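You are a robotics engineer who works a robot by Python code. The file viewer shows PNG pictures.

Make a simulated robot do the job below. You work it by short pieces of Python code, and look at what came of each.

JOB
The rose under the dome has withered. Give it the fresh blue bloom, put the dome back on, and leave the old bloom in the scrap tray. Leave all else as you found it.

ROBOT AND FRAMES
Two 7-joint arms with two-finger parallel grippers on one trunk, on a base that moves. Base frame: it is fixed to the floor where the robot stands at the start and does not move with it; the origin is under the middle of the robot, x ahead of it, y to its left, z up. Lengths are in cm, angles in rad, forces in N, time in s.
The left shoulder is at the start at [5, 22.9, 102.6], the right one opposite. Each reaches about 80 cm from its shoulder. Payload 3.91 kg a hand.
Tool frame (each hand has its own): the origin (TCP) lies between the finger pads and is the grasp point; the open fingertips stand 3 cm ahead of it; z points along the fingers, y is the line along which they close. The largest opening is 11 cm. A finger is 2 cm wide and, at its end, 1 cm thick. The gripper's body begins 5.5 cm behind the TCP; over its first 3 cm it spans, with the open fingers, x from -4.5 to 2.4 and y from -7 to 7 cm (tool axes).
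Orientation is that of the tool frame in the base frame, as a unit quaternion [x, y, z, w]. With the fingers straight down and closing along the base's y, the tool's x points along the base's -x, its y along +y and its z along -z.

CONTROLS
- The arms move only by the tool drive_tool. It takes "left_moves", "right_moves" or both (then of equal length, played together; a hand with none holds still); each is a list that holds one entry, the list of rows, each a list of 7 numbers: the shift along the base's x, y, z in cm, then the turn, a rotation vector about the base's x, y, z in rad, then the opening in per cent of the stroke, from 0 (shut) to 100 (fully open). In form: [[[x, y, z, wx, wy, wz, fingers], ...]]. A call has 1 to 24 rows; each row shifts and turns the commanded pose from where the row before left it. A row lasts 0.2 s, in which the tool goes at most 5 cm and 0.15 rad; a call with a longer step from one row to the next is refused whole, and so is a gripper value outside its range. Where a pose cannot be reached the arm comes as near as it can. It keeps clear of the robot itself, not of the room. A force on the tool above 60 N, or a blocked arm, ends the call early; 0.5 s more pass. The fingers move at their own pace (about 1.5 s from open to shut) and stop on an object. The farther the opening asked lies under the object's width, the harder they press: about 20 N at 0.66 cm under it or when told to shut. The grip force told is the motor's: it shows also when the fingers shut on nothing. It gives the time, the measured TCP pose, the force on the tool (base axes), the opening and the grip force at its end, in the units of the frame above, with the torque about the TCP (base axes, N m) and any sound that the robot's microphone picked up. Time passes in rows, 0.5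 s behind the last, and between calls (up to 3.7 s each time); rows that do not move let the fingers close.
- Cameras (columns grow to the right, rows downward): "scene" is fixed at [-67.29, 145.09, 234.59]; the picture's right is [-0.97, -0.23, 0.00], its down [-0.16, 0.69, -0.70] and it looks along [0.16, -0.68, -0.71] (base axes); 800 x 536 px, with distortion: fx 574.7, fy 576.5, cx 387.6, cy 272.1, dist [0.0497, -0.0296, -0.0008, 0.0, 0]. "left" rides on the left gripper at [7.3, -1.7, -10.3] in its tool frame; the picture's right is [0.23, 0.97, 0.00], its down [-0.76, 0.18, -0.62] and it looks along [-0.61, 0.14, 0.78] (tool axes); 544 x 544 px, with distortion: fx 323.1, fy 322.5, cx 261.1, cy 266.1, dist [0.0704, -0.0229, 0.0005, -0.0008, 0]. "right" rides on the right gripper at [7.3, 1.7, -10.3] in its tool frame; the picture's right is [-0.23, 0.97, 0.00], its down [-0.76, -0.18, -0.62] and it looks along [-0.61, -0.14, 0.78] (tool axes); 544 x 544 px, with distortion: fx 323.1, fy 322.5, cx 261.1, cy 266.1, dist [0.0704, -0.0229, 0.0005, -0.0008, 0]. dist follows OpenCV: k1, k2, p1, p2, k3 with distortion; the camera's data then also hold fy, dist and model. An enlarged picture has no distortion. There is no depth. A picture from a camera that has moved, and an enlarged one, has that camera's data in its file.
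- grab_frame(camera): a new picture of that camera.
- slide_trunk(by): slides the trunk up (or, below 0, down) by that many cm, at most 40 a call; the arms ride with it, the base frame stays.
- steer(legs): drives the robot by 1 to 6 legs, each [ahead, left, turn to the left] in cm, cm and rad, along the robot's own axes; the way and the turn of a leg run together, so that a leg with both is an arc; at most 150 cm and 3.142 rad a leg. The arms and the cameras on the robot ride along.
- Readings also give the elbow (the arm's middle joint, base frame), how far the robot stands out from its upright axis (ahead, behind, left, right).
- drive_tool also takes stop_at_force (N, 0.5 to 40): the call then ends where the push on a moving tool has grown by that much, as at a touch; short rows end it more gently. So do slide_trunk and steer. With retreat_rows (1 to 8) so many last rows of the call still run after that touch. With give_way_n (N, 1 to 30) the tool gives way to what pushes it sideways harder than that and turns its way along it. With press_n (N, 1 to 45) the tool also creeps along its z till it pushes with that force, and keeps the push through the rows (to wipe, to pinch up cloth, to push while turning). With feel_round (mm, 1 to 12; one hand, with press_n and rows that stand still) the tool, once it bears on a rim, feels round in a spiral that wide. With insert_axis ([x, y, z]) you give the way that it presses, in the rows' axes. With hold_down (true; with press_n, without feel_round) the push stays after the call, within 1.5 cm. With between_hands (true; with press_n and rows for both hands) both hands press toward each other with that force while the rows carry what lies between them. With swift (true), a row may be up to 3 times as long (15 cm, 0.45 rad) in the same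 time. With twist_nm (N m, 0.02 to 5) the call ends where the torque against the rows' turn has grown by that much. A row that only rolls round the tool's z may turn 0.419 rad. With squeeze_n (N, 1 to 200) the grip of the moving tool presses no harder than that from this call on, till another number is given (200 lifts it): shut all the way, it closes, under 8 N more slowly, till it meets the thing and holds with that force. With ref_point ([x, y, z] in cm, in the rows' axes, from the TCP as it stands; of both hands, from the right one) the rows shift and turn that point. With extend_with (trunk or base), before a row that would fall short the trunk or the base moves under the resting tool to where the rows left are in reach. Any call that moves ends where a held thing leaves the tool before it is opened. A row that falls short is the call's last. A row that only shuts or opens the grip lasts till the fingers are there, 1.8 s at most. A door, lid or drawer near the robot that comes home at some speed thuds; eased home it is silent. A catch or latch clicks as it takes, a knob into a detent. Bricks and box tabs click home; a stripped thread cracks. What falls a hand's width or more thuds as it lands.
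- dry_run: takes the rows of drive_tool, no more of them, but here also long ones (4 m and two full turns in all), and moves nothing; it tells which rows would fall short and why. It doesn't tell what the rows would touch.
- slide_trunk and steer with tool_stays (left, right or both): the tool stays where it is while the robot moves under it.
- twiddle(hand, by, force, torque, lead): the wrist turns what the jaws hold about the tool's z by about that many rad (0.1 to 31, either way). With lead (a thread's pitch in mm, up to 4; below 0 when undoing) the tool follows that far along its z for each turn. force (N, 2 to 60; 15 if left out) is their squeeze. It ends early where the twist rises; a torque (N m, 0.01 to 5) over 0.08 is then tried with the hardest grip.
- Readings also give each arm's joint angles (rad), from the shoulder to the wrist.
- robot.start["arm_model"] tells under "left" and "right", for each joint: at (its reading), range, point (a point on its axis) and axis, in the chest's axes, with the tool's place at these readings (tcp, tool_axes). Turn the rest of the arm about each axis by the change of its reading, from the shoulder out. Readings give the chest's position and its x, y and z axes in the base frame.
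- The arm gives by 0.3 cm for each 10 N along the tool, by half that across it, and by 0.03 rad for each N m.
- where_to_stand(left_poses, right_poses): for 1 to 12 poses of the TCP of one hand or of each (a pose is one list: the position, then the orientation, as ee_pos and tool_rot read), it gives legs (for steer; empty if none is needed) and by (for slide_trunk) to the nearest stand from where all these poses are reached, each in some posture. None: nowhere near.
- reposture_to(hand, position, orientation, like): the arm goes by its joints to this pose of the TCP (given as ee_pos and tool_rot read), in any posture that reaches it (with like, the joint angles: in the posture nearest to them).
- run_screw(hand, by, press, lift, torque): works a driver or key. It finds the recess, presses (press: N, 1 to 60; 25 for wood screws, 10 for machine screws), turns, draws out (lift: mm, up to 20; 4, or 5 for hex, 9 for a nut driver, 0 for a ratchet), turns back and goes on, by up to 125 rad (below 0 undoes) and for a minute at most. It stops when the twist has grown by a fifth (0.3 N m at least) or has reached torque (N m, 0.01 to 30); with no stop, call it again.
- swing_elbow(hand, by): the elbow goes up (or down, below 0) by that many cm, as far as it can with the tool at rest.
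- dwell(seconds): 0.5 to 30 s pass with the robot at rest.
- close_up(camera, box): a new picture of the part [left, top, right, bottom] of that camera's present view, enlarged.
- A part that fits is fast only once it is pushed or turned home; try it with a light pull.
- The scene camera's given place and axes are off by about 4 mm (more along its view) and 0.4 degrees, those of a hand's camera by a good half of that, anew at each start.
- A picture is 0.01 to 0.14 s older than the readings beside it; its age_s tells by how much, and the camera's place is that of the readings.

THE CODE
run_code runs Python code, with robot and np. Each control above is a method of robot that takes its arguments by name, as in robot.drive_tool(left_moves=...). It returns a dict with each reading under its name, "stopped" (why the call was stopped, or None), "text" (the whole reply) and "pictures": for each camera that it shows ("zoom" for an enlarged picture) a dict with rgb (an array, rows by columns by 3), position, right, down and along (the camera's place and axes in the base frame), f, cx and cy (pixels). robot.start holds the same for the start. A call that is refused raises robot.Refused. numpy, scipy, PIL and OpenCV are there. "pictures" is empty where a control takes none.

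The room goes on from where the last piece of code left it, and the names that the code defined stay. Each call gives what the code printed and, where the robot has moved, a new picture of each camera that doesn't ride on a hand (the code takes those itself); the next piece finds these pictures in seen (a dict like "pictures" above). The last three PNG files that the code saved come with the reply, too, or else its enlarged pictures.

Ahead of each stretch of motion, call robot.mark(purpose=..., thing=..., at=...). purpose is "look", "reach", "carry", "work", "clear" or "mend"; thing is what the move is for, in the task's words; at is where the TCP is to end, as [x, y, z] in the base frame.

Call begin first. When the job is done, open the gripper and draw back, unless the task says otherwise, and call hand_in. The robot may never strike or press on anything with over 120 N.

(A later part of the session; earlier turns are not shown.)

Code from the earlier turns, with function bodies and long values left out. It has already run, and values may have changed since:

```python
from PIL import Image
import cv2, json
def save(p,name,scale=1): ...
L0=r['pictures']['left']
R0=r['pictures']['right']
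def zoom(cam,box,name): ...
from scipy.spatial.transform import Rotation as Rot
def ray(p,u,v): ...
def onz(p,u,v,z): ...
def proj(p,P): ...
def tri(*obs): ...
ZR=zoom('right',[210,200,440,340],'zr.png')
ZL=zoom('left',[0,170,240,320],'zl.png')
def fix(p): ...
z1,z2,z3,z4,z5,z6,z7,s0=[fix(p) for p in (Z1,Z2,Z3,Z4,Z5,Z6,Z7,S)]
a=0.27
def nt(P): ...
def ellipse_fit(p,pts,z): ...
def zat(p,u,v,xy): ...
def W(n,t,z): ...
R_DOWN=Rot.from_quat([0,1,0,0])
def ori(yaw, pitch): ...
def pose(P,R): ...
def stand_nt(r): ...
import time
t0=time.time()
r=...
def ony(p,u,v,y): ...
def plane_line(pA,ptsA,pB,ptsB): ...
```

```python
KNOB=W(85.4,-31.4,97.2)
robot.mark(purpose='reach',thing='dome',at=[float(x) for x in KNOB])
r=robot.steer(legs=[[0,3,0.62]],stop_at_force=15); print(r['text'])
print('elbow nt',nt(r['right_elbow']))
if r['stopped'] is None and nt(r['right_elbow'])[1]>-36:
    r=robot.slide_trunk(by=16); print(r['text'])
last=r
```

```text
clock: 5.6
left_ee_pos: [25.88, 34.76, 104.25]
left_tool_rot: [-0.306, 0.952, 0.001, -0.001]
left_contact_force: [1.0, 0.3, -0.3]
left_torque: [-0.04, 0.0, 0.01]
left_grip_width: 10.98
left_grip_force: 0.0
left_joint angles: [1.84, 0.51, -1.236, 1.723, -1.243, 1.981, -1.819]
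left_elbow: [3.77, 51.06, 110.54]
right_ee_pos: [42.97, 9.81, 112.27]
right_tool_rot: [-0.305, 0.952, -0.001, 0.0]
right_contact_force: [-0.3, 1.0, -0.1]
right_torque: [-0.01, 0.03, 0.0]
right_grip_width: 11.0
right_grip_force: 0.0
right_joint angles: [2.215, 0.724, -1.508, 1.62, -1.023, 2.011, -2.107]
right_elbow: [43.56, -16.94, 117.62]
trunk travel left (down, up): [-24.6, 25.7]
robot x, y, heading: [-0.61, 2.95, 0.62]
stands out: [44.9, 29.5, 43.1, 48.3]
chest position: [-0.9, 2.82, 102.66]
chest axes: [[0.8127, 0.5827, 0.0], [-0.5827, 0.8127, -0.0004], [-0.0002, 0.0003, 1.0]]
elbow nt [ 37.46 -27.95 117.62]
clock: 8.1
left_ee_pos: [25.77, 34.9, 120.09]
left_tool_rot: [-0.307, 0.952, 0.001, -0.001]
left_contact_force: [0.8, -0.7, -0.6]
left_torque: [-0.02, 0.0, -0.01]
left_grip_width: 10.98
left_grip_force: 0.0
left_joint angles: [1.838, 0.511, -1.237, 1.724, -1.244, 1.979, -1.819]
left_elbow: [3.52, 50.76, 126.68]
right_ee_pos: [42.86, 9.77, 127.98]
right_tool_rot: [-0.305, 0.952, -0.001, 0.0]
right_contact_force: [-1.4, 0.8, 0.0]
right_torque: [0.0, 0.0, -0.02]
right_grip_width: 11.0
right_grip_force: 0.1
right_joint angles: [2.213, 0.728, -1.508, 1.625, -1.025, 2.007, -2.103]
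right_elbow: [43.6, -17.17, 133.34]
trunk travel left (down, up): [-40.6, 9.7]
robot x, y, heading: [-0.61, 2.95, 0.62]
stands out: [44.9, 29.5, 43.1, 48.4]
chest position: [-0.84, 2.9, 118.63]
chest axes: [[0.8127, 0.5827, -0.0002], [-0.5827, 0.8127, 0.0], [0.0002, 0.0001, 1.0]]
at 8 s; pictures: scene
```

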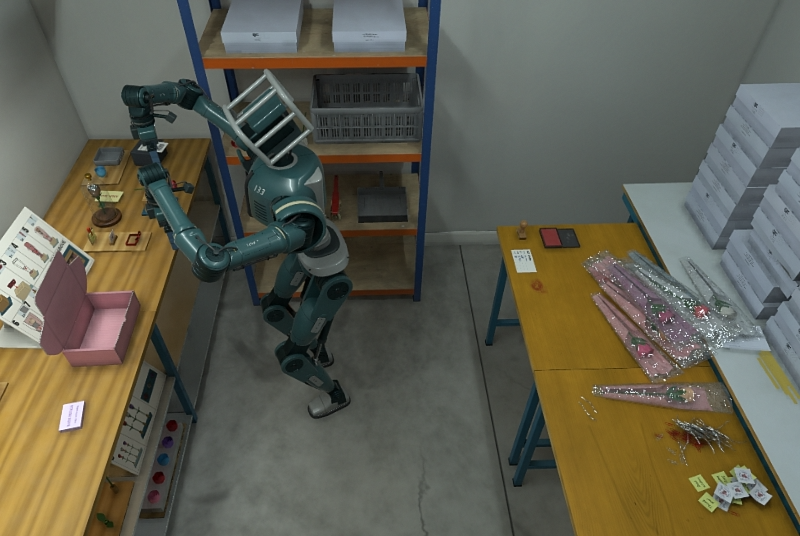

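```python
Z10=fix(zoom('scene',[200,240,420,430],'z10.png'))
Z11=fix(zoom('scene',[150,60,380,270],'z11.png'))
r=robot.grab_frame(camera='right'); R1=r['pictures']['right']; save(R1,'r.png',1.5)
```

```text
z10.png (538, 800, 3) 1635.5 619.4 90.9
z11.png (538, 800, 3) 1485.1 714.3 542.5
at 8 s; pictures: z10.png, z11.png, r.png
```

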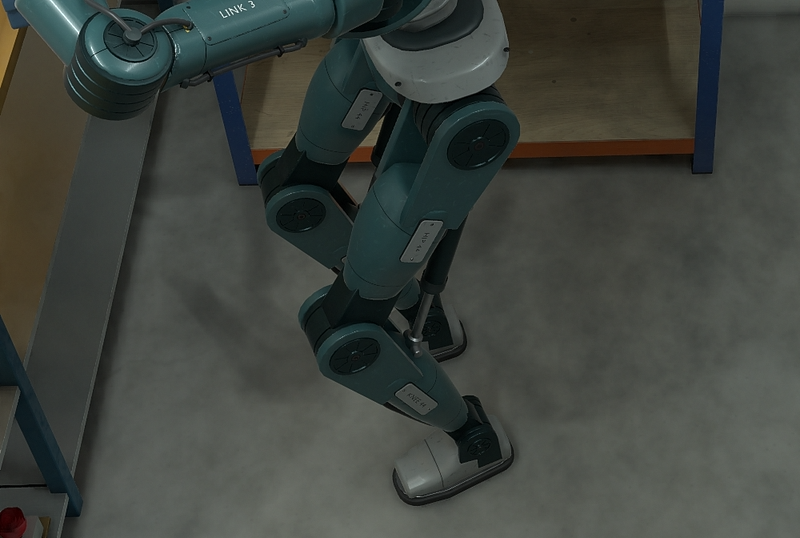

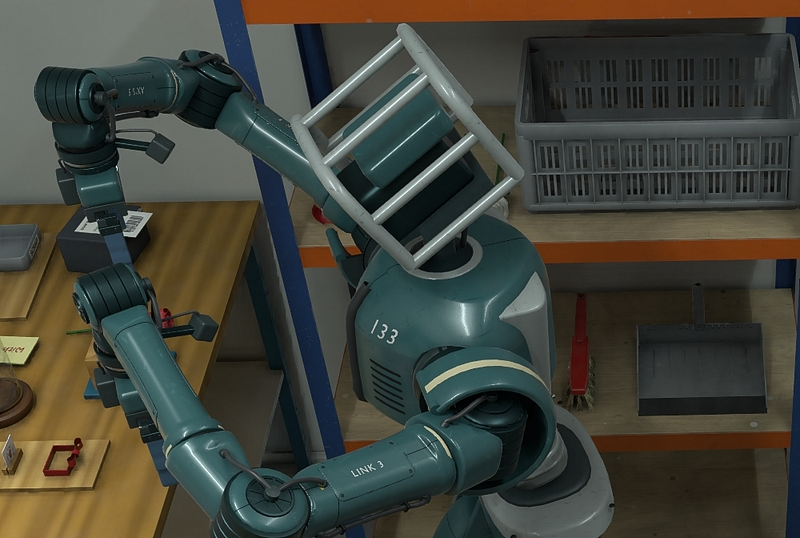

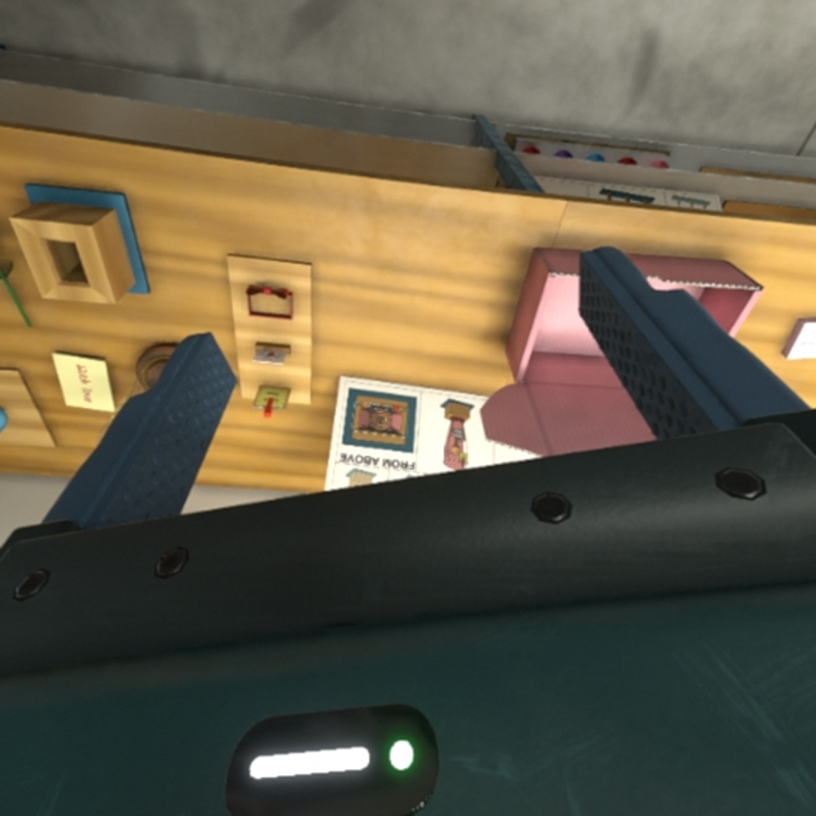

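```python
def onplane(p,u,v,P0,nrm):
    o,d=ray(p,u,v); return o+d*((np.array(P0)-o)@nrm)/(d@nrm)
C=np.array([-0.84,2.9,0]); ex=np.array([0.8127,0.5827,0]); ey=np.array([-0.5827,0.8127,0])
def rf(P): return np.array([(P-C)@ex,(P-C)@ey,P[2]])
for y in (15,17,19):
    k=onplane(Z10,354,355,C+y*ey,ey); print(y,'lknee',rf(k),'hip',rf(onplane(Z10,478,143,C+y*ey,ey)),'ankle',rf(onplane(Z10,482,447,C+y*ey,ey)))
    print('  rknee inner',rf(onz(Z10,301,215,k[2])),'rknee extreme n',nt(onz(Z10,257,170,k[2]))-nt(C),'l extreme',nt(onz(Z10,298,315,k[2]))-nt(C))
print(tri((R1,313/1.5,263/1.5),(ZL,461,322),(Z11,94,488)))
print(tri((R1,52/1.5,352/1.5),(z2,554,163)),tri((R1,114/1.5,411/1.5),(z2,313,243)),tri((R1,55/1.5,445/1.5),(z3,24,522)))
```

```text
15 lknee [13.54 15.   41.62] hip [-7.42 15.   77.56] ankle [-3.32 15.    7.19]
  rknee inner [ 14.08 -13.02  41.62] rknee extreme n [ 25.54 -16.8   41.62] l extreme [16.2  11.47 41.62]
17 lknee [13.76 17.   44.39] hip [-6.9  17.   79.82] ankle [-2.86 17.   10.46]
  rknee inner [ 14.29 -10.62  44.39] rknee extreme n [ 24.8  -14.34  44.39] l extreme [15.6  13.52 44.39]
19 lknee [13.98 19.   47.16] hip [-6.38 19.   82.07] ankle [-2.4  19.   13.72]
  rknee inner [14.5  -8.22 47.16] rknee extreme n [ 24.06 -11.87  47.16] l extreme [14.99 15.58 47.16]
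(array([64.09,  7.4 , 76.89]), [0.19030984516313926, 0.12194760835387343, 0.09294215695128114])
(array([ 91.94, -23.51,  77.26]), [0.2503721781043345, 0.2503721781043727]) (array([100.48, -14.84,  77.19]), [0.1744474650992243, 0.17444746509923806]) (array([112.69, -23.53,  76.93]), [0.35385903447548006, 0.3538590344755151])
at 8 s; pictures: none, as the robot has not moved
```

```python
def in_frame(p,pos,h):
    Rz=Rot.from_rotvec([0,0,-h]); q=dict(p)
    q['position']=Rz.apply(np.array(p['position'])-np.array(pos))
    for k in ('right','down','along'): q[k]=Rz.apply(np.array(p[k]))
    return q
A1=in_frame(z7,[-0.06,0.01,0],0); A2=in_frame(Z10,[-0.84,2.9,16],0.622); A2f=in_frame(Z10,[-0.84,2.9,0],0.622)
print('hip',tri((A1,543,235),(A2,478,143)))
print('bolt',tri((A1,586,167),(A2,506,49)))
print('ankle',tri((A1,552,437),(A2f,482,447)))
for z in range(30,52,3):
    print(z,[round(float(nt(onz(p,u,v,z))[0]),1) for p,u,v in [(L0,100/1.5,198/1.5),(L0,400/1.5,187/1.5),(R1,100/1.5,91/1.5),(R1,400/1.5,134/1.5),(R0,400/1.5,238/1.5),(z7,190,250),(z7,215,140),(Z10,60,228),(Z10,88,122)]])
AM=robot.start['arm_model']
def fk(hand,q):
    m=AM[hand]; T=np.eye(4); pts=[]; axs=[]
    for i in range(7):
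        p=np.array(m['point'][i]); ax=np.array(m['axis'][i]); ax=ax/np.linalg.norm(ax)
        pts.append(T[:3,:3]@p+T[:3,3]); axs.append(T[:3,:3]@ax)
        Rm=cv2.Rodrigues(ax*(q[i]-m['at'][i]))[0]; M=np.eye(4); M[:3,:3]=Rm; M[:3,3]=p-Rm@p; T=T@M
    return T[:3,:3]@np.array(m['tcp'])+T[:3,3], T[:3,:3]@np.array(m['tool_axes']).T, np.array(pts), np.array(axs)
for q4 in (0.035,0.2,0.4,0.6,0.8,1.0):
    q=list(AM['right']['at']); q[3]=q4; _,_,pts,_=fk('right',q); print(q4,np.linalg.norm(pts[5]-pts[1]))
```

```text
hip (array([-8.84,  9.19, 55.36]), [0.23572577221650914, 0.2357257722165099])
bolt (array([-15.02,   4.26,  66.85]), [0.6285103652362072, 0.6285103652362044])
ankle (array([-5.15,  7.62, -5.67]), [0.4271788641098114, 0.4271788641097735])
30 [57.5, 57.1, 56.3, 55.7, 56.9, 58.6, 59.4, 58.8, 58.8]
33 [56.7, 56.3, 55.7, 55.2, 55.9, 57.4, 58.2, 57.5, 57.6]
36 [55.9, 55.4, 55.2, 54.6, 54.9, 56.1, 56.9, 56.3, 56.3]
39 [55.0, 54.6, 54.6, 54.1, 53.9, 54.9, 55.7, 55.0, 55.1]
42 [54.2, 53.8, 54.1, 53.6, 52.9, 53.7, 54.4, 53.8, 53.8]
45 [53.4, 53.0, 53.5, 53.0, 51.9, 52.4, 53.1, 52.6, 52.6]
48 [52.5, 52.2, 53.0, 52.5, 50.9, 51.2, 51.9, 51.3, 51.3]
51 [51.7, 51.4, 52.4, 52.0, 49.9, 49.9, 50.6, 50.1, 50.1]
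0.035 61.056136989946495
0.2 61.09077104412413
0.4 60.57595737509464
0.6 59.456057200922736
0.8 57.74226996173984
1.0 55.45173572087941
at 8 s; pictures: none, as the robot has not moved
```

```python
def leg_to(n,t,psi,r):
    x,y=r['chest position'][:2]; ax=r['chest axes'][0]; h=np.arctan2(ax[1],ax[0])
    T=W(n,t,0); tu=psi+a-h; d=T[:2]-np.array([x,y]); hm=h+tu/2
    k=1/np.sinc(tu/2/np.pi)
    return [float(k*(d[0]*np.cos(hm)+d[1]*np.sin(hm))),float(k*(-d[0]*np.sin(hm)+d[1]*np.cos(hm))),float(tu)]
leg=leg_to(22.3,-15,0.75,last); print(leg)
r=robot.steer(legs=[leg]); print(r['text']); last=r
print(nt(r['chest position']),nt(r['right_ee_pos']),nt(r['right_elbow']))
r=robot.grab_frame(camera='right'); R2=r['pictures']['right']; save(R2,'r.png',1.5)
```

```text
[9.659770801067523, -27.225499327968166, 0.3979603178453337]
clock: 11.3
left_ee_pos: [37.39, 31.5, 120.27]
left_tool_rot: [-0.488, 0.873, 0.0, 0.0]
left_contact_force: [0.1, 0.1, -0.2]
left_torque: [0.02, 0.01, 0.0]
left_grip_width: 10.98
left_grip_force: 0.1
left_joint angles: [1.84, 0.51, -1.236, 1.721, -1.243, 1.981, -1.819]
left_elbow: [10.87, 37.92, 126.72]
right_ee_pos: [62.85, 14.98, 128.21]
right_tool_rot: [-0.488, 0.873, 0.0, 0.0]
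right_contact_force: [-0.4, 0.5, 0.4]
right_torque: [0.01, -0.03, 0.04]
right_grip_width: 11.0
right_grip_force: 0.0
right_joint angles: [2.215, 0.724, -1.508, 1.62, -1.025, 2.011, -2.105]
right_elbow: [73.8, -9.63, 133.64]
trunk travel left (down, up): [-40.6, 9.7]
robot x, y, heading: [25.07, -8.21, 1.018]
stands out: [44.9, 29.5, 43.1, 48.4]
chest position: [25.11, -8.27, 118.71]
chest axes: [[0.5245, 0.8514, -0.0002], [-0.8514, 0.5245, 0.0002], [0.0002, 0.0001, 1.0]]
[ 21.99 -14.67 118.71] [ 64.57  -2.33 128.21] [ 68.56 -28.97 133.64]
at 11 s; pictures: scene, r.png
```

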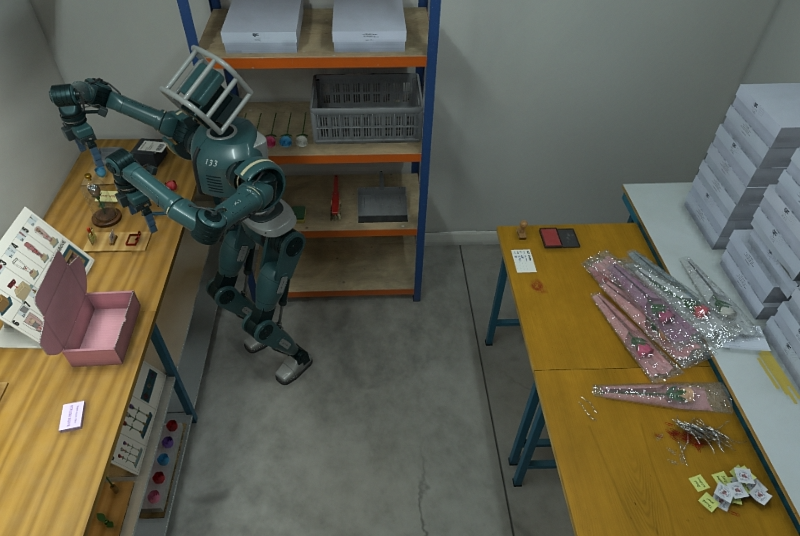

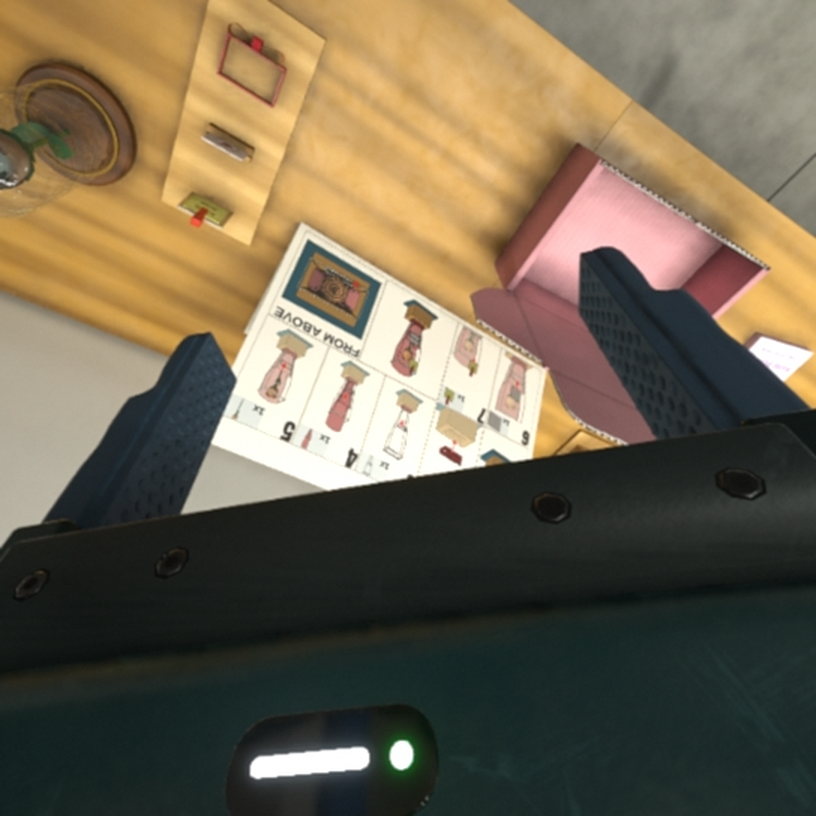

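```python
ZR2=zoom('right',[0,25,130,155],'zr.png')
def cur(h='right',r=None):
    r=r or last; return np.array(r[h+'_ee_pos'],float),Rot.from_quat(r[h+'_tool_rot'])
def drows(P,R,poses,g=60):
    rows=[]
    for P1,R1_ in poses:
        rows.append([*map(float,P1-P),*map(float,(R1_*R.inv()).as_rotvec()),g]); P,R=P1,R1_
    return rows
PIT=0.6
RD=ori(a-0.08,PIT); RB=ori(a-0.5,PIT); RT=ori(a-0.66,PIT+0.1)
def tz(R): return R.as_matrix()[:,2]
P,R=cur()
seq=[(KNOB-10*tz(RD),RD),(KNOB-1.8*tz(RD),RD),(KNOB-1.8*tz(RD)+[0,0,17],RD),(W(99.5,-26,114)-1.8*tz(RD),RD),(W(99.5,-26,95)-1.8*tz(RD),RD),(W(82,-31,101),RD),(W(85.4,-31.4,90)-1*tz(RD),RD),(W(85.4,-31.4,96),RD),(W(95.5,-59.3,79.5)-1*tz(RB),RB),(W(95,-72,88)-tz(RT),RT),(W(95,-72,80.5)-tz(RT),RT)]
print(robot.dry_run(right_moves=[drows(P,R,seq)])['text'])
```

```text
zr.png (544, 544, 3) 1397.0 1087.3 1007.4
every row is in reach
at 11 s; pictures: scene, zr.png
```

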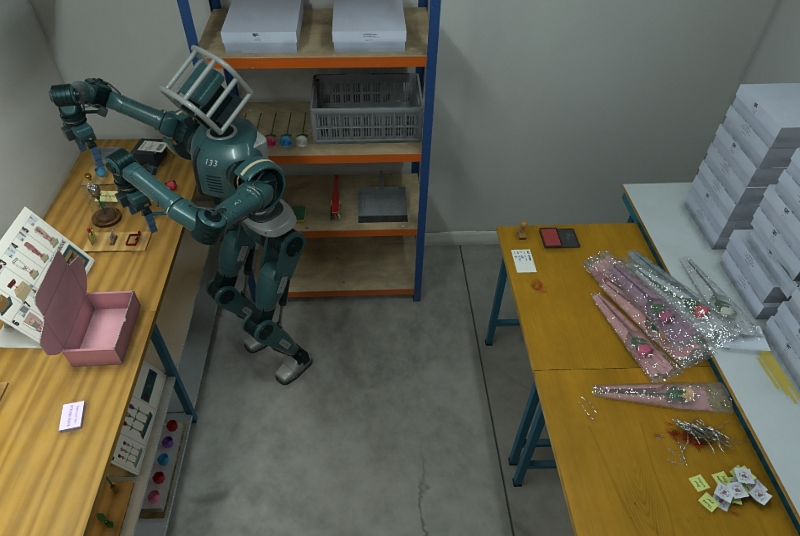

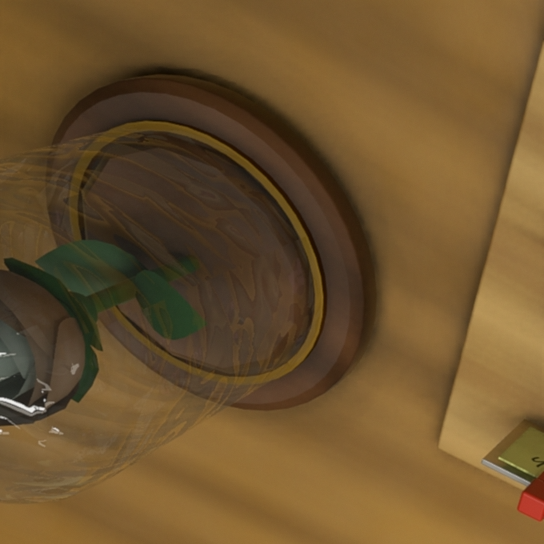

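```python
foot,res=tri((ZR2,193,263),(z2,398,350)); print(foot,nt(foot),res)
kn=zat(z2,260,35,foot[:2]); print('knob',kn)
KNOB=np.array([foot[0],foot[1],kn[2]])
from scipy.spatial.transform import Slerp
from scipy.ndimage import gaussian_filter1d
CMD={'right':cur('right'),'left':cur('left')}; GR={'right':100.,'left':100.}
def plan(h,wps,g=None,v=3.5,w=0.11,blend=1.5,start=None):
    P0,R0_=start or CMD[h]; Ps=[P0]+[np.array(p,float) for p,_ in wps]; Rs=[R0_]+[r_ for _,r_ in wps]
    cost=[max(np.linalg.norm(Ps[i+1]-Ps[i])/v,(Rs[i+1]*Rs[i].inv()).magnitude()/w,1e-3) for i in range(len(wps))]
    s=np.r_[0,np.cumsum(cost)]; n=int(np.ceil(s[-1]))+2; n=min(n,24)
    wt=np.ones(n)
    if n>=5: wt[0]=wt[-1]=0.35; wt[1]=wt[-2]=0.75
    u=np.clip(np.cumsum(wt)/wt.sum()*s[-1],0,s[-1]); sl=Slerp(s,Rot.concatenate(Rs)); Pa=np.array(Ps)
    def at(x): return np.array([np.interp(x,s,Pa[:,k]) for k in range(3)])
    out=[]
    for x in u:
        b=min(blend/v,x,s[-1]-x); out.append((np.mean([at(x+e*b) for e in np.linspace(-1,1,9)],0),sl(x)))
    rows=drows(P0,R0_,out); g0=GR[h]; g1=g0 if g is None else g
    for i,row in enumerate(rows): row[6]=float(g0+(g1-g0)*min(1,(i+1)/max(1,0.7*n)))
    return rows
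def run(h,rows,**kw):
    global last
    r=robot.drive_tool(**{h+'_moves':[rows]},**kw); last=r
    P,R=CMD[h]
    for row in rows: P=P+np.array(row[:3]); R=Rot.from_rotvec(row[3:6])*R
    GR[h]=rows[-1][6]; Pm,Rm=cur(h,r)
    if r['stopped'] or np.linalg.norm(Pm-P)>0.8 or 'press_n' in kw: print('(cmd reset; planned',P,')'); P,R=Pm,Rm
    CMD[h]=(P,R)
    known=('clock','left_','right_','trunk','robot x','stands','chest')
    extra=[l for l in r['text'].split('\n') if not l.startswith(known)]
    print('stopped:',r['stopped'],extra,'| pos',Pm,'err',Pm-P,'rot err',np.round((Rm*R.inv()).as_rotvec()*1000),'F',r[h+'_contact_force'],'T',r[h+'_torque'],'w',r[h+'_grip_width'],'gf',r[h+'_grip_force'],'| elbow',nt(r[h+'_elbow']),'chest z',r['chest position'][2],'q',r[h+'_joint angles'])
    return r
def go(h,wps,g=None,v=3.5,w=0.11,blend=1.5,**kw): return run(h,plan(h,wps,g,v,w,blend),**kw)
def snap(cam='right',name='r.png'):
    p=robot.grab_frame(camera=cam)['pictures'][cam]; save(p,name,1.5); return p
L=lambda P:[float(x) for x in P]
robot.mark(purpose='reach',thing='dome',at=L(KNOB-1.8*tz(RD)))
rows=plan('right',[(KNOB-9*tz(RD),RD)],g=60); print(len(rows),robot.dry_run(right_moves=[rows])['text'])
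r=run('right',rows); R3=snap()
```

```text
[89.52 -6.55 79.2 ] [ 84.53 -30.18  79.2 ] [0.18904676079071797, 0.18904676079072819]
knob [89.49 -6.57 98.24]
14 every row is in reach
stopped: None ["right joints allow a turn about the tool's z of: [5.236, -1.047]"] | pos [ 84.47  -7.57 105.37] err [-0.06 -0.07 -0.29] rot err [ 1.  0. -3.] F [-0.5, 0.0, -0.4] T [0.01, 0.02, 0.01] w 6.62 gf 0.1 | elbow [ 55.86 -54.75 112.28] chest z 118.84 q [2.218, 1.946, -1.976, 2.334, -2.161, 1.653, -1.991]
at 15 s; pictures: scene, r.png
```

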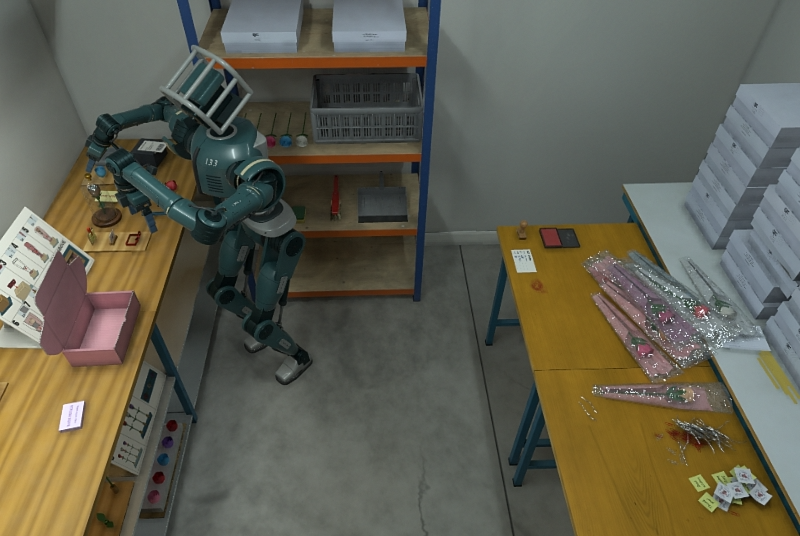

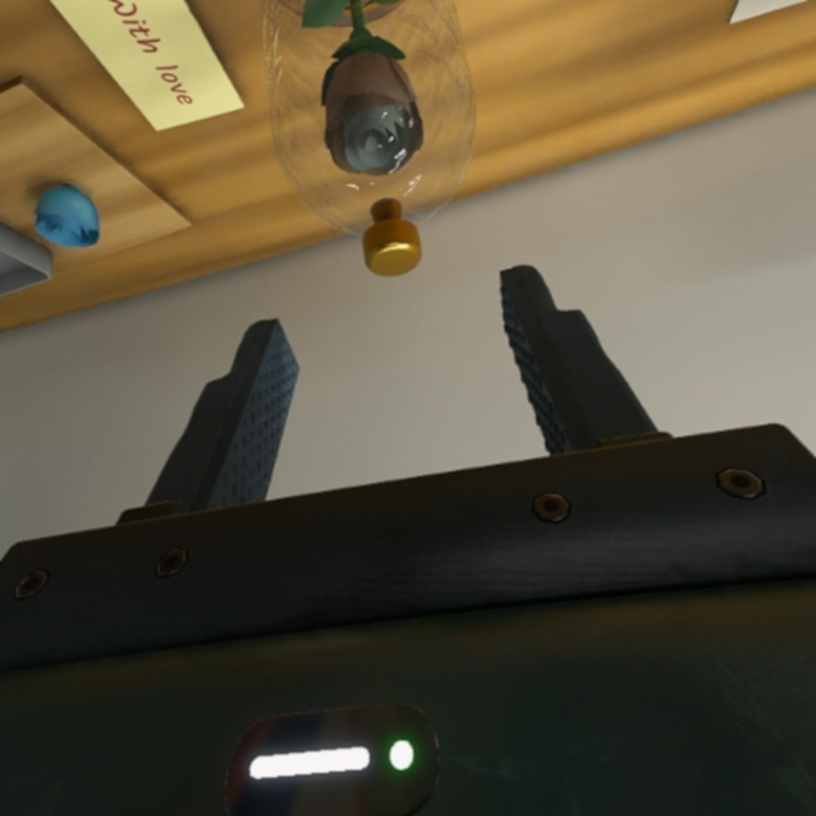

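```python
def flip(p,s=1.5):
    q=dict(p); H,Wd=p['rgb'].shape[:2]
    im=Image.fromarray(p['rgb'][::-1,::-1].copy()).resize((int(Wd*s),int(H*s)),Image.LANCZOS); q['rgb']=np.array(im)
    q['right']=-np.array(p['right']); q['down']=-np.array(p['down'])
    q['cx']=(Wd-1-p['cx']+.5)*s-.5; q['cy']=(H-1-p['cy']+.5)*s-.5; q['f']=p['f']*s
    return q
def hz(box,name,cam='right',gamma=0.7):
    q=flip(robot.close_up(camera=cam,box=[int(b) for b in box])['pictures']['zoom'])
    q['tcp']=cur(cam)
    Image.fromarray((255*(q['rgb']/255.)**gamma).astype(np.uint8)).save(name); return q
H1=hz([155,0,345,190],'h1.png')
H2=hz([170,100,370,300],'h2.png')
H3=hz([0,40,170,210],'h3.png')
```

```text
at 15 s; pictures: h1.png, h2.png, h3.png
```

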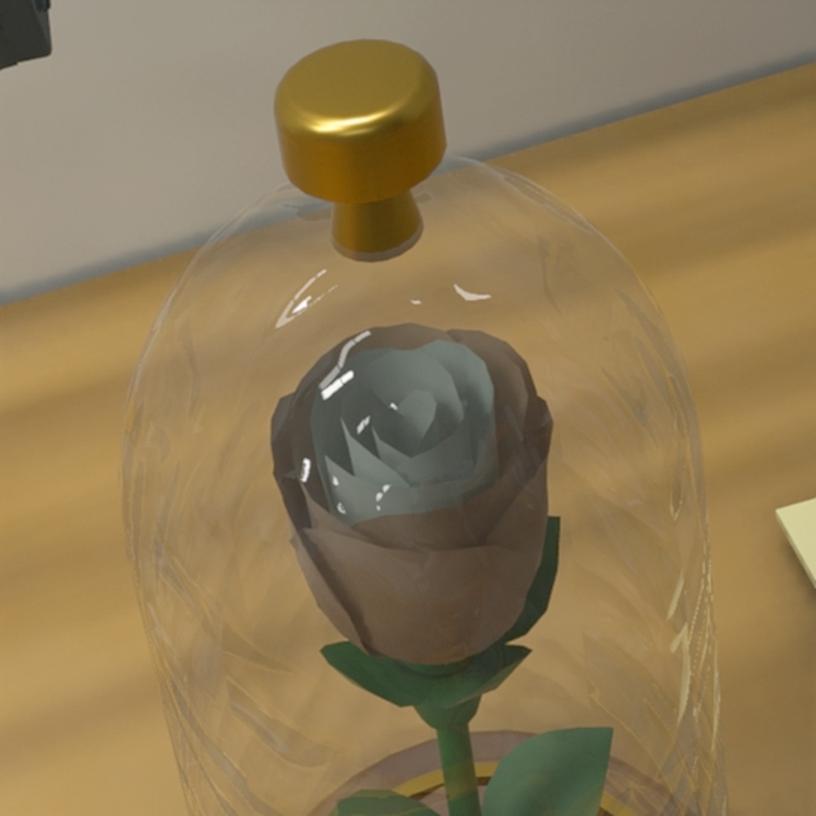

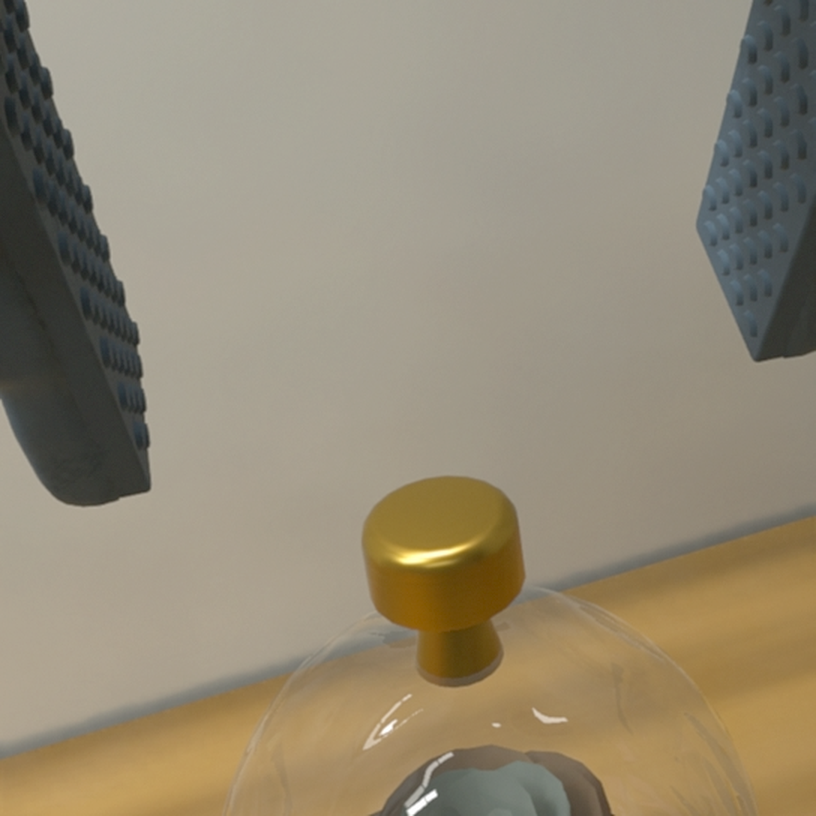

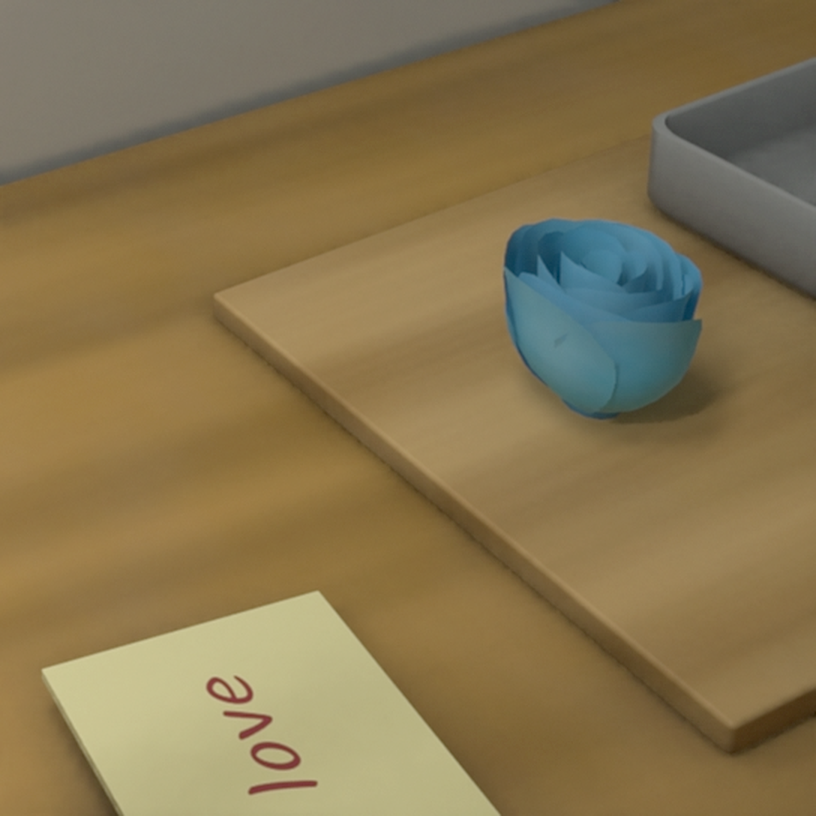

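```python
P,R=cur(); M=R.as_matrix()
def T2W(p,x): return p['tcp'][0]+p['tcp'][1].apply(x)
def W2T(p,X): return p['tcp'][1].inv().apply(np.array(X)-p['tcp'][0])
print('cam in tool',W2T(H2,H2['position']))
for uv in [(150,490),(757,361),(696,225)]:
    print('tip corner',W2T(H2,onplane(H2,*uv,T2W(H2,[0,0,3]),M[:,2])))
ZR['tcp']=cur('right',robot.start)
for uv in [(418,32),(418,125)]:
    print('tip corner open',W2T(ZR,onplane(ZR,*uv,T2W(ZR,[0,0,3]),tz(ZR['tcp'][1]))))
for nm,o in dict(knob=((H1,360,121),(z2,260,35.5)),neck=((H1,377,232),(z2,274,68)),bloomtop=((H1,414,410),(z2,303,122)),calyx=((H1,452,722),(z2,345,230)),
   card=((H3,42,669),(z2,313,243),(R1,114/1.5,411/1.5)),board=((H3,215,294),(z3,24,522),(R1,55/1.5,445/1.5)),board2=((H3,735,728),(z3,437,508)),bluetop=((H3,603,258),(z3,232,337)),tray=((H3,655,121),(z3,162,256))).items():
    X,res=tri(*o); print(nm,X,nt(X),np.round(res,2))
```

```text
cam in tool [  7.1    1.62 -10.32]
tip corner [0.7  3.34 3.  ]
tip corner [ 0.71 -3.49  3.  ]
tip corner [-1.22 -3.45  3.  ]
tip corner open [0.88 5.54 3.  ]
tip corner open [-1.04  5.55  3.  ]
knob [89.57 -6.65 98.12] [ 84.55 -30.3   98.12] [0.02 0.02]
neck [89.6  -6.64 96.23] [ 84.58 -30.3   96.23] [0.04 0.04]
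bloomtop [89.5 -6.8 93. ] [ 84.45 -30.42  93.  ] [0.03 0.03]
calyx [89.58 -6.62 86.57] [ 84.57 -30.27  86.57] [0.16 0.16]
card [100.56 -14.84  77.21] [ 92.95 -41.13  77.21] [0.13 0.12 0.24]
board [112.56 -23.4   77.1 ] [102.24 -52.57  77.1 ] [0.11 0.31 0.4 ]
board2 [ 97.9 -28.5  76.9] [ 86.75 -53.58  76.9 ] [0.06 0.06]
bluetop [105.52 -29.97  82.83] [ 93.71 -57.03  82.83] [0.03 0.03]
tray [114.05 -36.86  80.5 ] [100.09 -65.95  80.5 ] [0.08 0.08]
at 15 s; pictures: none, as the robot has not moved
```

```python
CAMT={'right':np.array([7.3,1.7,-10.3]),'left':np.array([7.3,-1.7,-10.3])}
def tcp_cam(p,h='right'):
    R=cur(h)[1]; return np.array(p['position'])-R.apply(CAMT[h]),R
_hz=hz
def hz(box,name,cam='right',gamma=0.7):
    q=_hz(box,name,cam,gamma); q['tcp']=tcp_cam(q,cam); return q
for p in (H1,H2,H3): p['tcp']=tcp_cam(p)
KNOB=tri((H1,360,121),(z2,260,35.5))[0]
off=H1['tcp'][0]-CMD['right'][0]; print('off',off)
GK=KNOB-RD.apply([0.0,0,2.0])
r=go('right',[(GK-off,RD)],g=38,v=1.8)
H4=hz([180,130,360,310],'h1.png'); print(H4['tcp'][0],GK,W2T(H4,KNOB),proj(H4,KNOB))
Z12=fix(zoom('scene',[65,155,135,235],'z.png'))
```

```text
off [ 0.11 -0.11 -0.17]
stopped: None ["right joints allow a turn about the tool's z of: [5.411, -1.047]"] | pos [88.35 -6.77 99.87] err [ 0.   -0.02 -0.07] rot err [ 1.  3. -3.] F [0.3, 0.0, -0.3] T [0.01, -0.04, 0.02] w 4.3 gf 0.1 | elbow [ 56.69 -54.45 113.23] chest z 118.85 q [2.154, 1.908, -2.142, 2.185, -2.276, 1.422, -1.97]
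[88.34 -6.81 99.8 ] [88.46 -6.86 99.77] [-0.08 -0.07  2.09] [453.44 383.65]
z.png (538, 800, 3) 3908.6 2333.5 784.9
at 16 s; pictures: scene, h1.png, z.png
```

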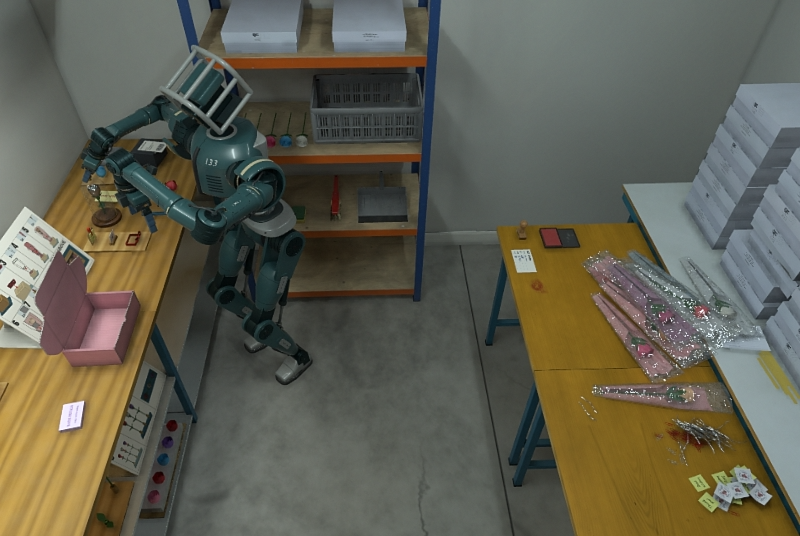

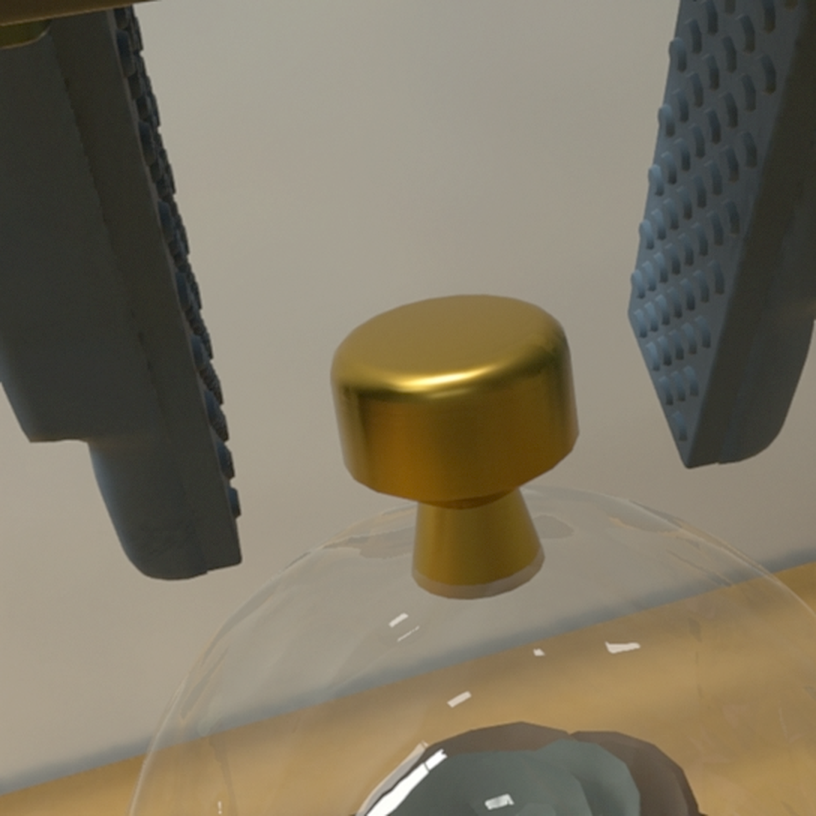

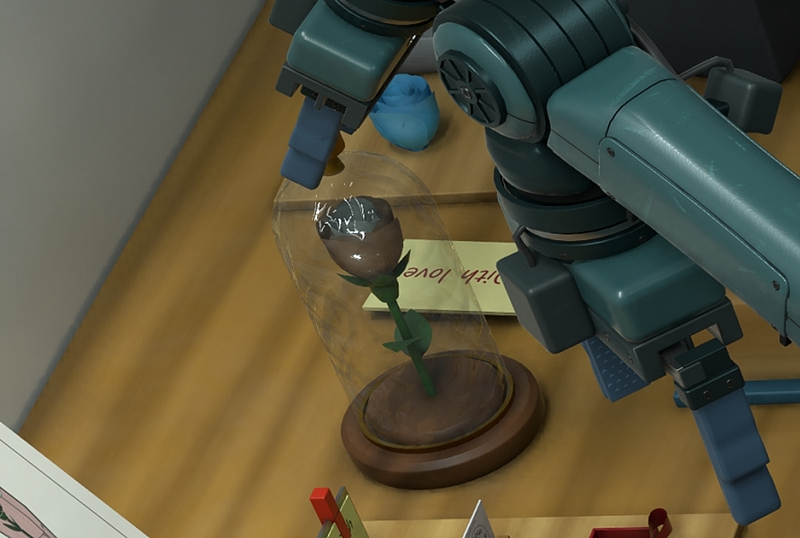

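```python
r=run('right',[[0,0,0,0,0,0,0]],squeeze_n=25)
GK_CMD=CMD['right']
H5=hz([180,130,360,310],'h1.png')
PARK=W(99,-26,0)
robot.mark(purpose='carry',thing='dome',at=L(np.array([PARK[0],PARK[1],95.5])-RD.apply([0,0,2.1])))
if 1.7<r['right_grip_width']<2.6:
    r=go('right',[(GK_CMD[0]+[0,0,3],RD)],v=1.0)
Z13=fix(zoom('scene',[65,155,135,235],'z.png')); R4=snap()
```

```text
stopped: None ["right joints allow a turn about the tool's z of: [5.411, -1.047]"] | pos [88.35 -6.78 99.86] err [ 0.   -0.03 -0.08] rot err [ 1.  3. -3.] F [0.8, -0.6, -0.4] T [0.01, 0.0, -0.02] w 2.32 gf 20.1 | elbow [ 56.69 -54.45 113.23] chest z 118.85 q [2.154, 1.908, -2.142, 2.185, -2.276, 1.421, -1.97]
stopped: None ["right joints allow a turn about the tool's z of: [5.236, -1.047]"] | pos [ 88.36  -6.7  102.78] err [ 0.01  0.05 -0.16] rot err [-0.  5. -1.] F [-0.5, 0.9, -1.2] T [-0.01, 0.01, 0.0] w 2.32 gf 20.1 | elbow [ 57.13 -54.33 113.09] chest z 118.81 q [2.199, 1.899, -2.068, 2.192, -2.21, 1.511, -2.018]
z.png (538, 800, 3) 3908.6 2333.5 784.9
at 18 s; pictures: scene, h1.png, z.png, r.png
```

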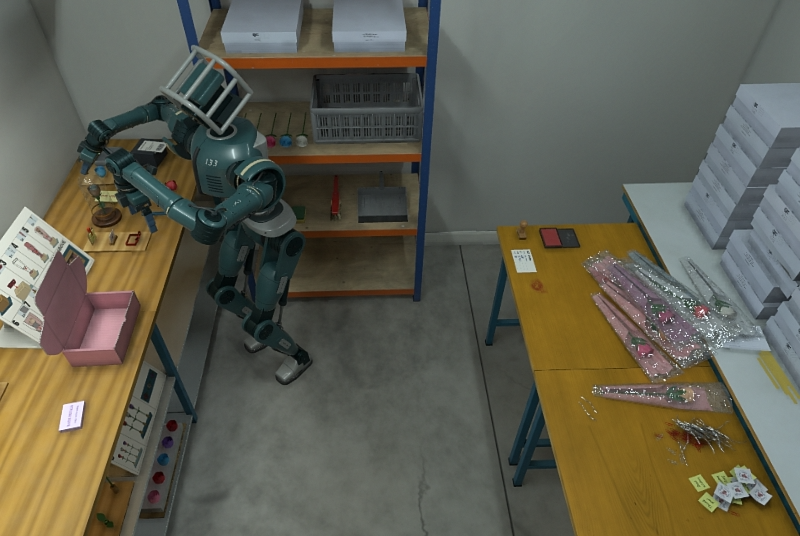

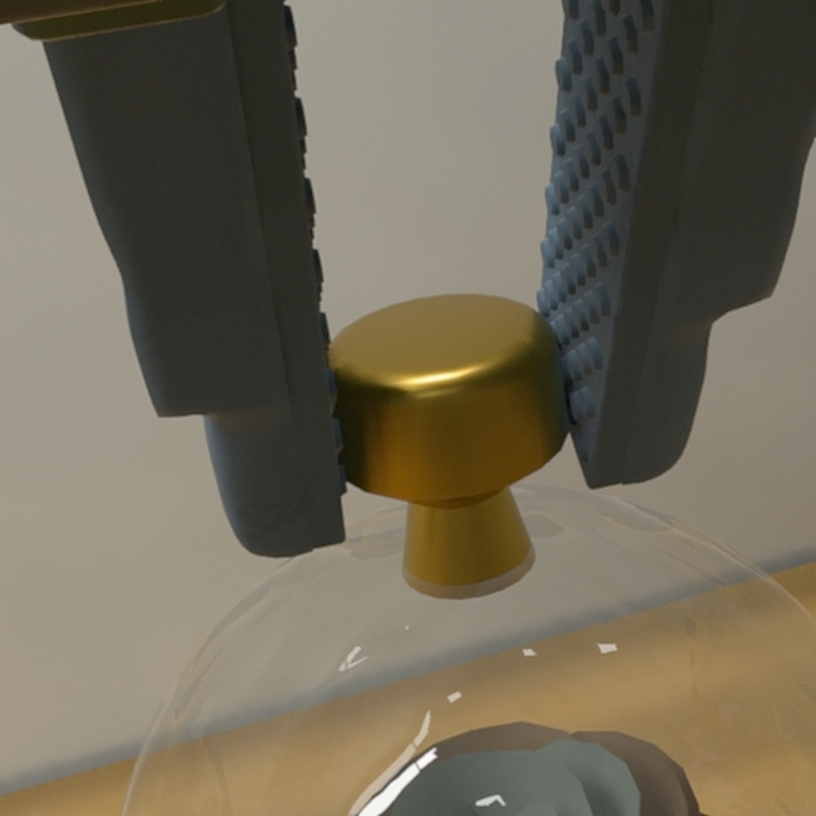

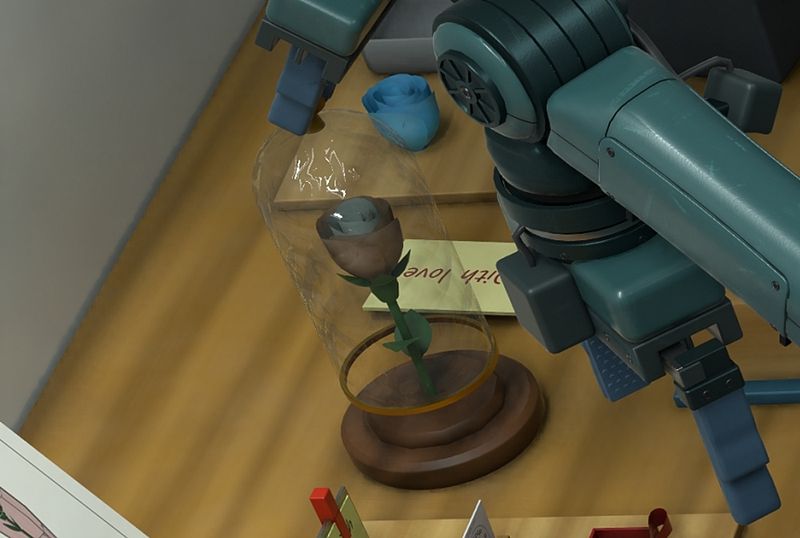

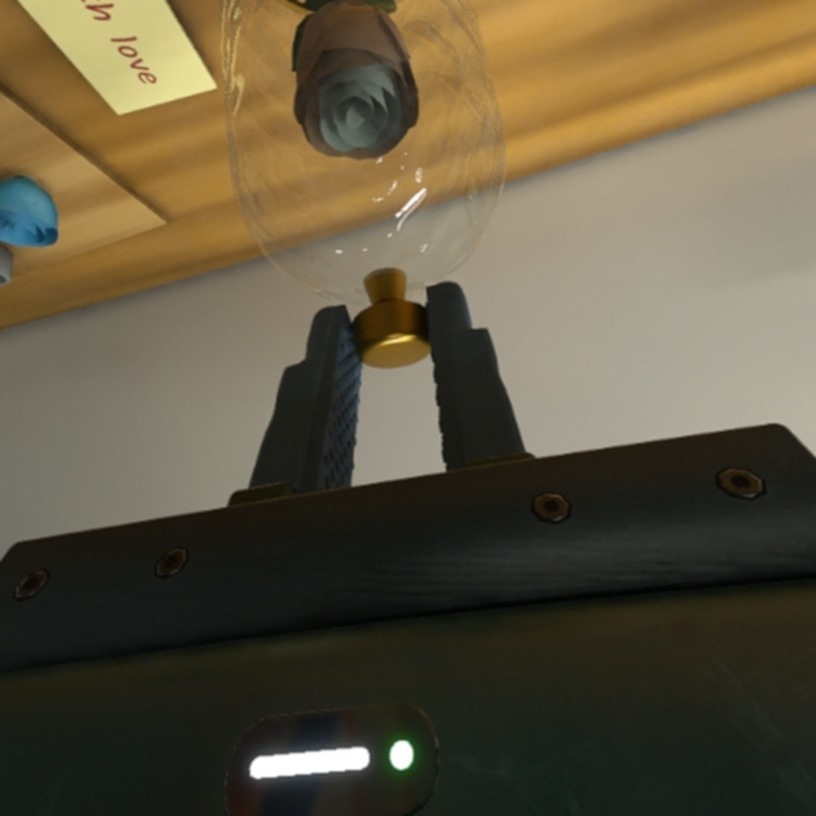

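```python
dP=np.array([PARK[0]-KNOB[0],PARK[1]-KNOB[1],0])
G0=GK_CMD[0]
rows=plan('right',[(G0+[0,0,19],RD),(G0+dP+[0,0,19],RD),(G0+dP+[0,0,-0.8],RD)],v=2.6,blend=2.0)
print(len(rows),robot.dry_run(right_moves=[rows])['text'])
r=run('right',rows)
if r['stopped'] is None:
    r=run('right',[[0,0,-0.2,0,0,0,0]]*11,stop_at_force=3)
Z14=fix(zoom('scene',[50,160,130,240],'z.png')); R5=snap()
```

```text
22 every row is in reach
stopped: None ["right joints allow a turn about the tool's z of: [4.887, -0.873]"] | pos [101.12   1.28  99.02] err [-0.01  0.03 -0.12] rot err [ 1.  3. -3.] F [-0.8, -0.1, -1.5] T [0.01, 0.03, -0.02] w 2.32 gf 19.9 | elbow [ 66.6  -46.05 119.68] chest z 118.62 q [1.861, 1.428, -2.023, 1.562, -2.07, 1.096, -2.012]
(cmd reset; planned [101.13   1.25  96.94] )
stopped: stopped in row 9 (right hand): the force on the tool changed by as much as was asked; the commanded pose now lies on the row's line, as far along as the tool got ["right joints allow a turn about the tool's z of: [4.887, -1.047]", "stopped in row 9 (right hand): the force on the tool changed by as much as was asked; the commanded pose now lies on the row's line, as far along as the tool got"] | pos [101.12   1.42  97.84] err [0. 0. 0.] rot err [0. 0. 0.] F [-0.1, -0.4, 0.3] T [0.0, 0.01, -0.01] w 2.32 gf 20.4 | elbow [ 66.77 -45.92 119.64] chest z 118.62 q [1.833, 1.422, -2.028, 1.555, -2.079, 1.066, -1.993]
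z.png (538, 800, 3) 3904.6 2397.6 750.8
at 25 s; pictures: scene, z.png, r.png
```

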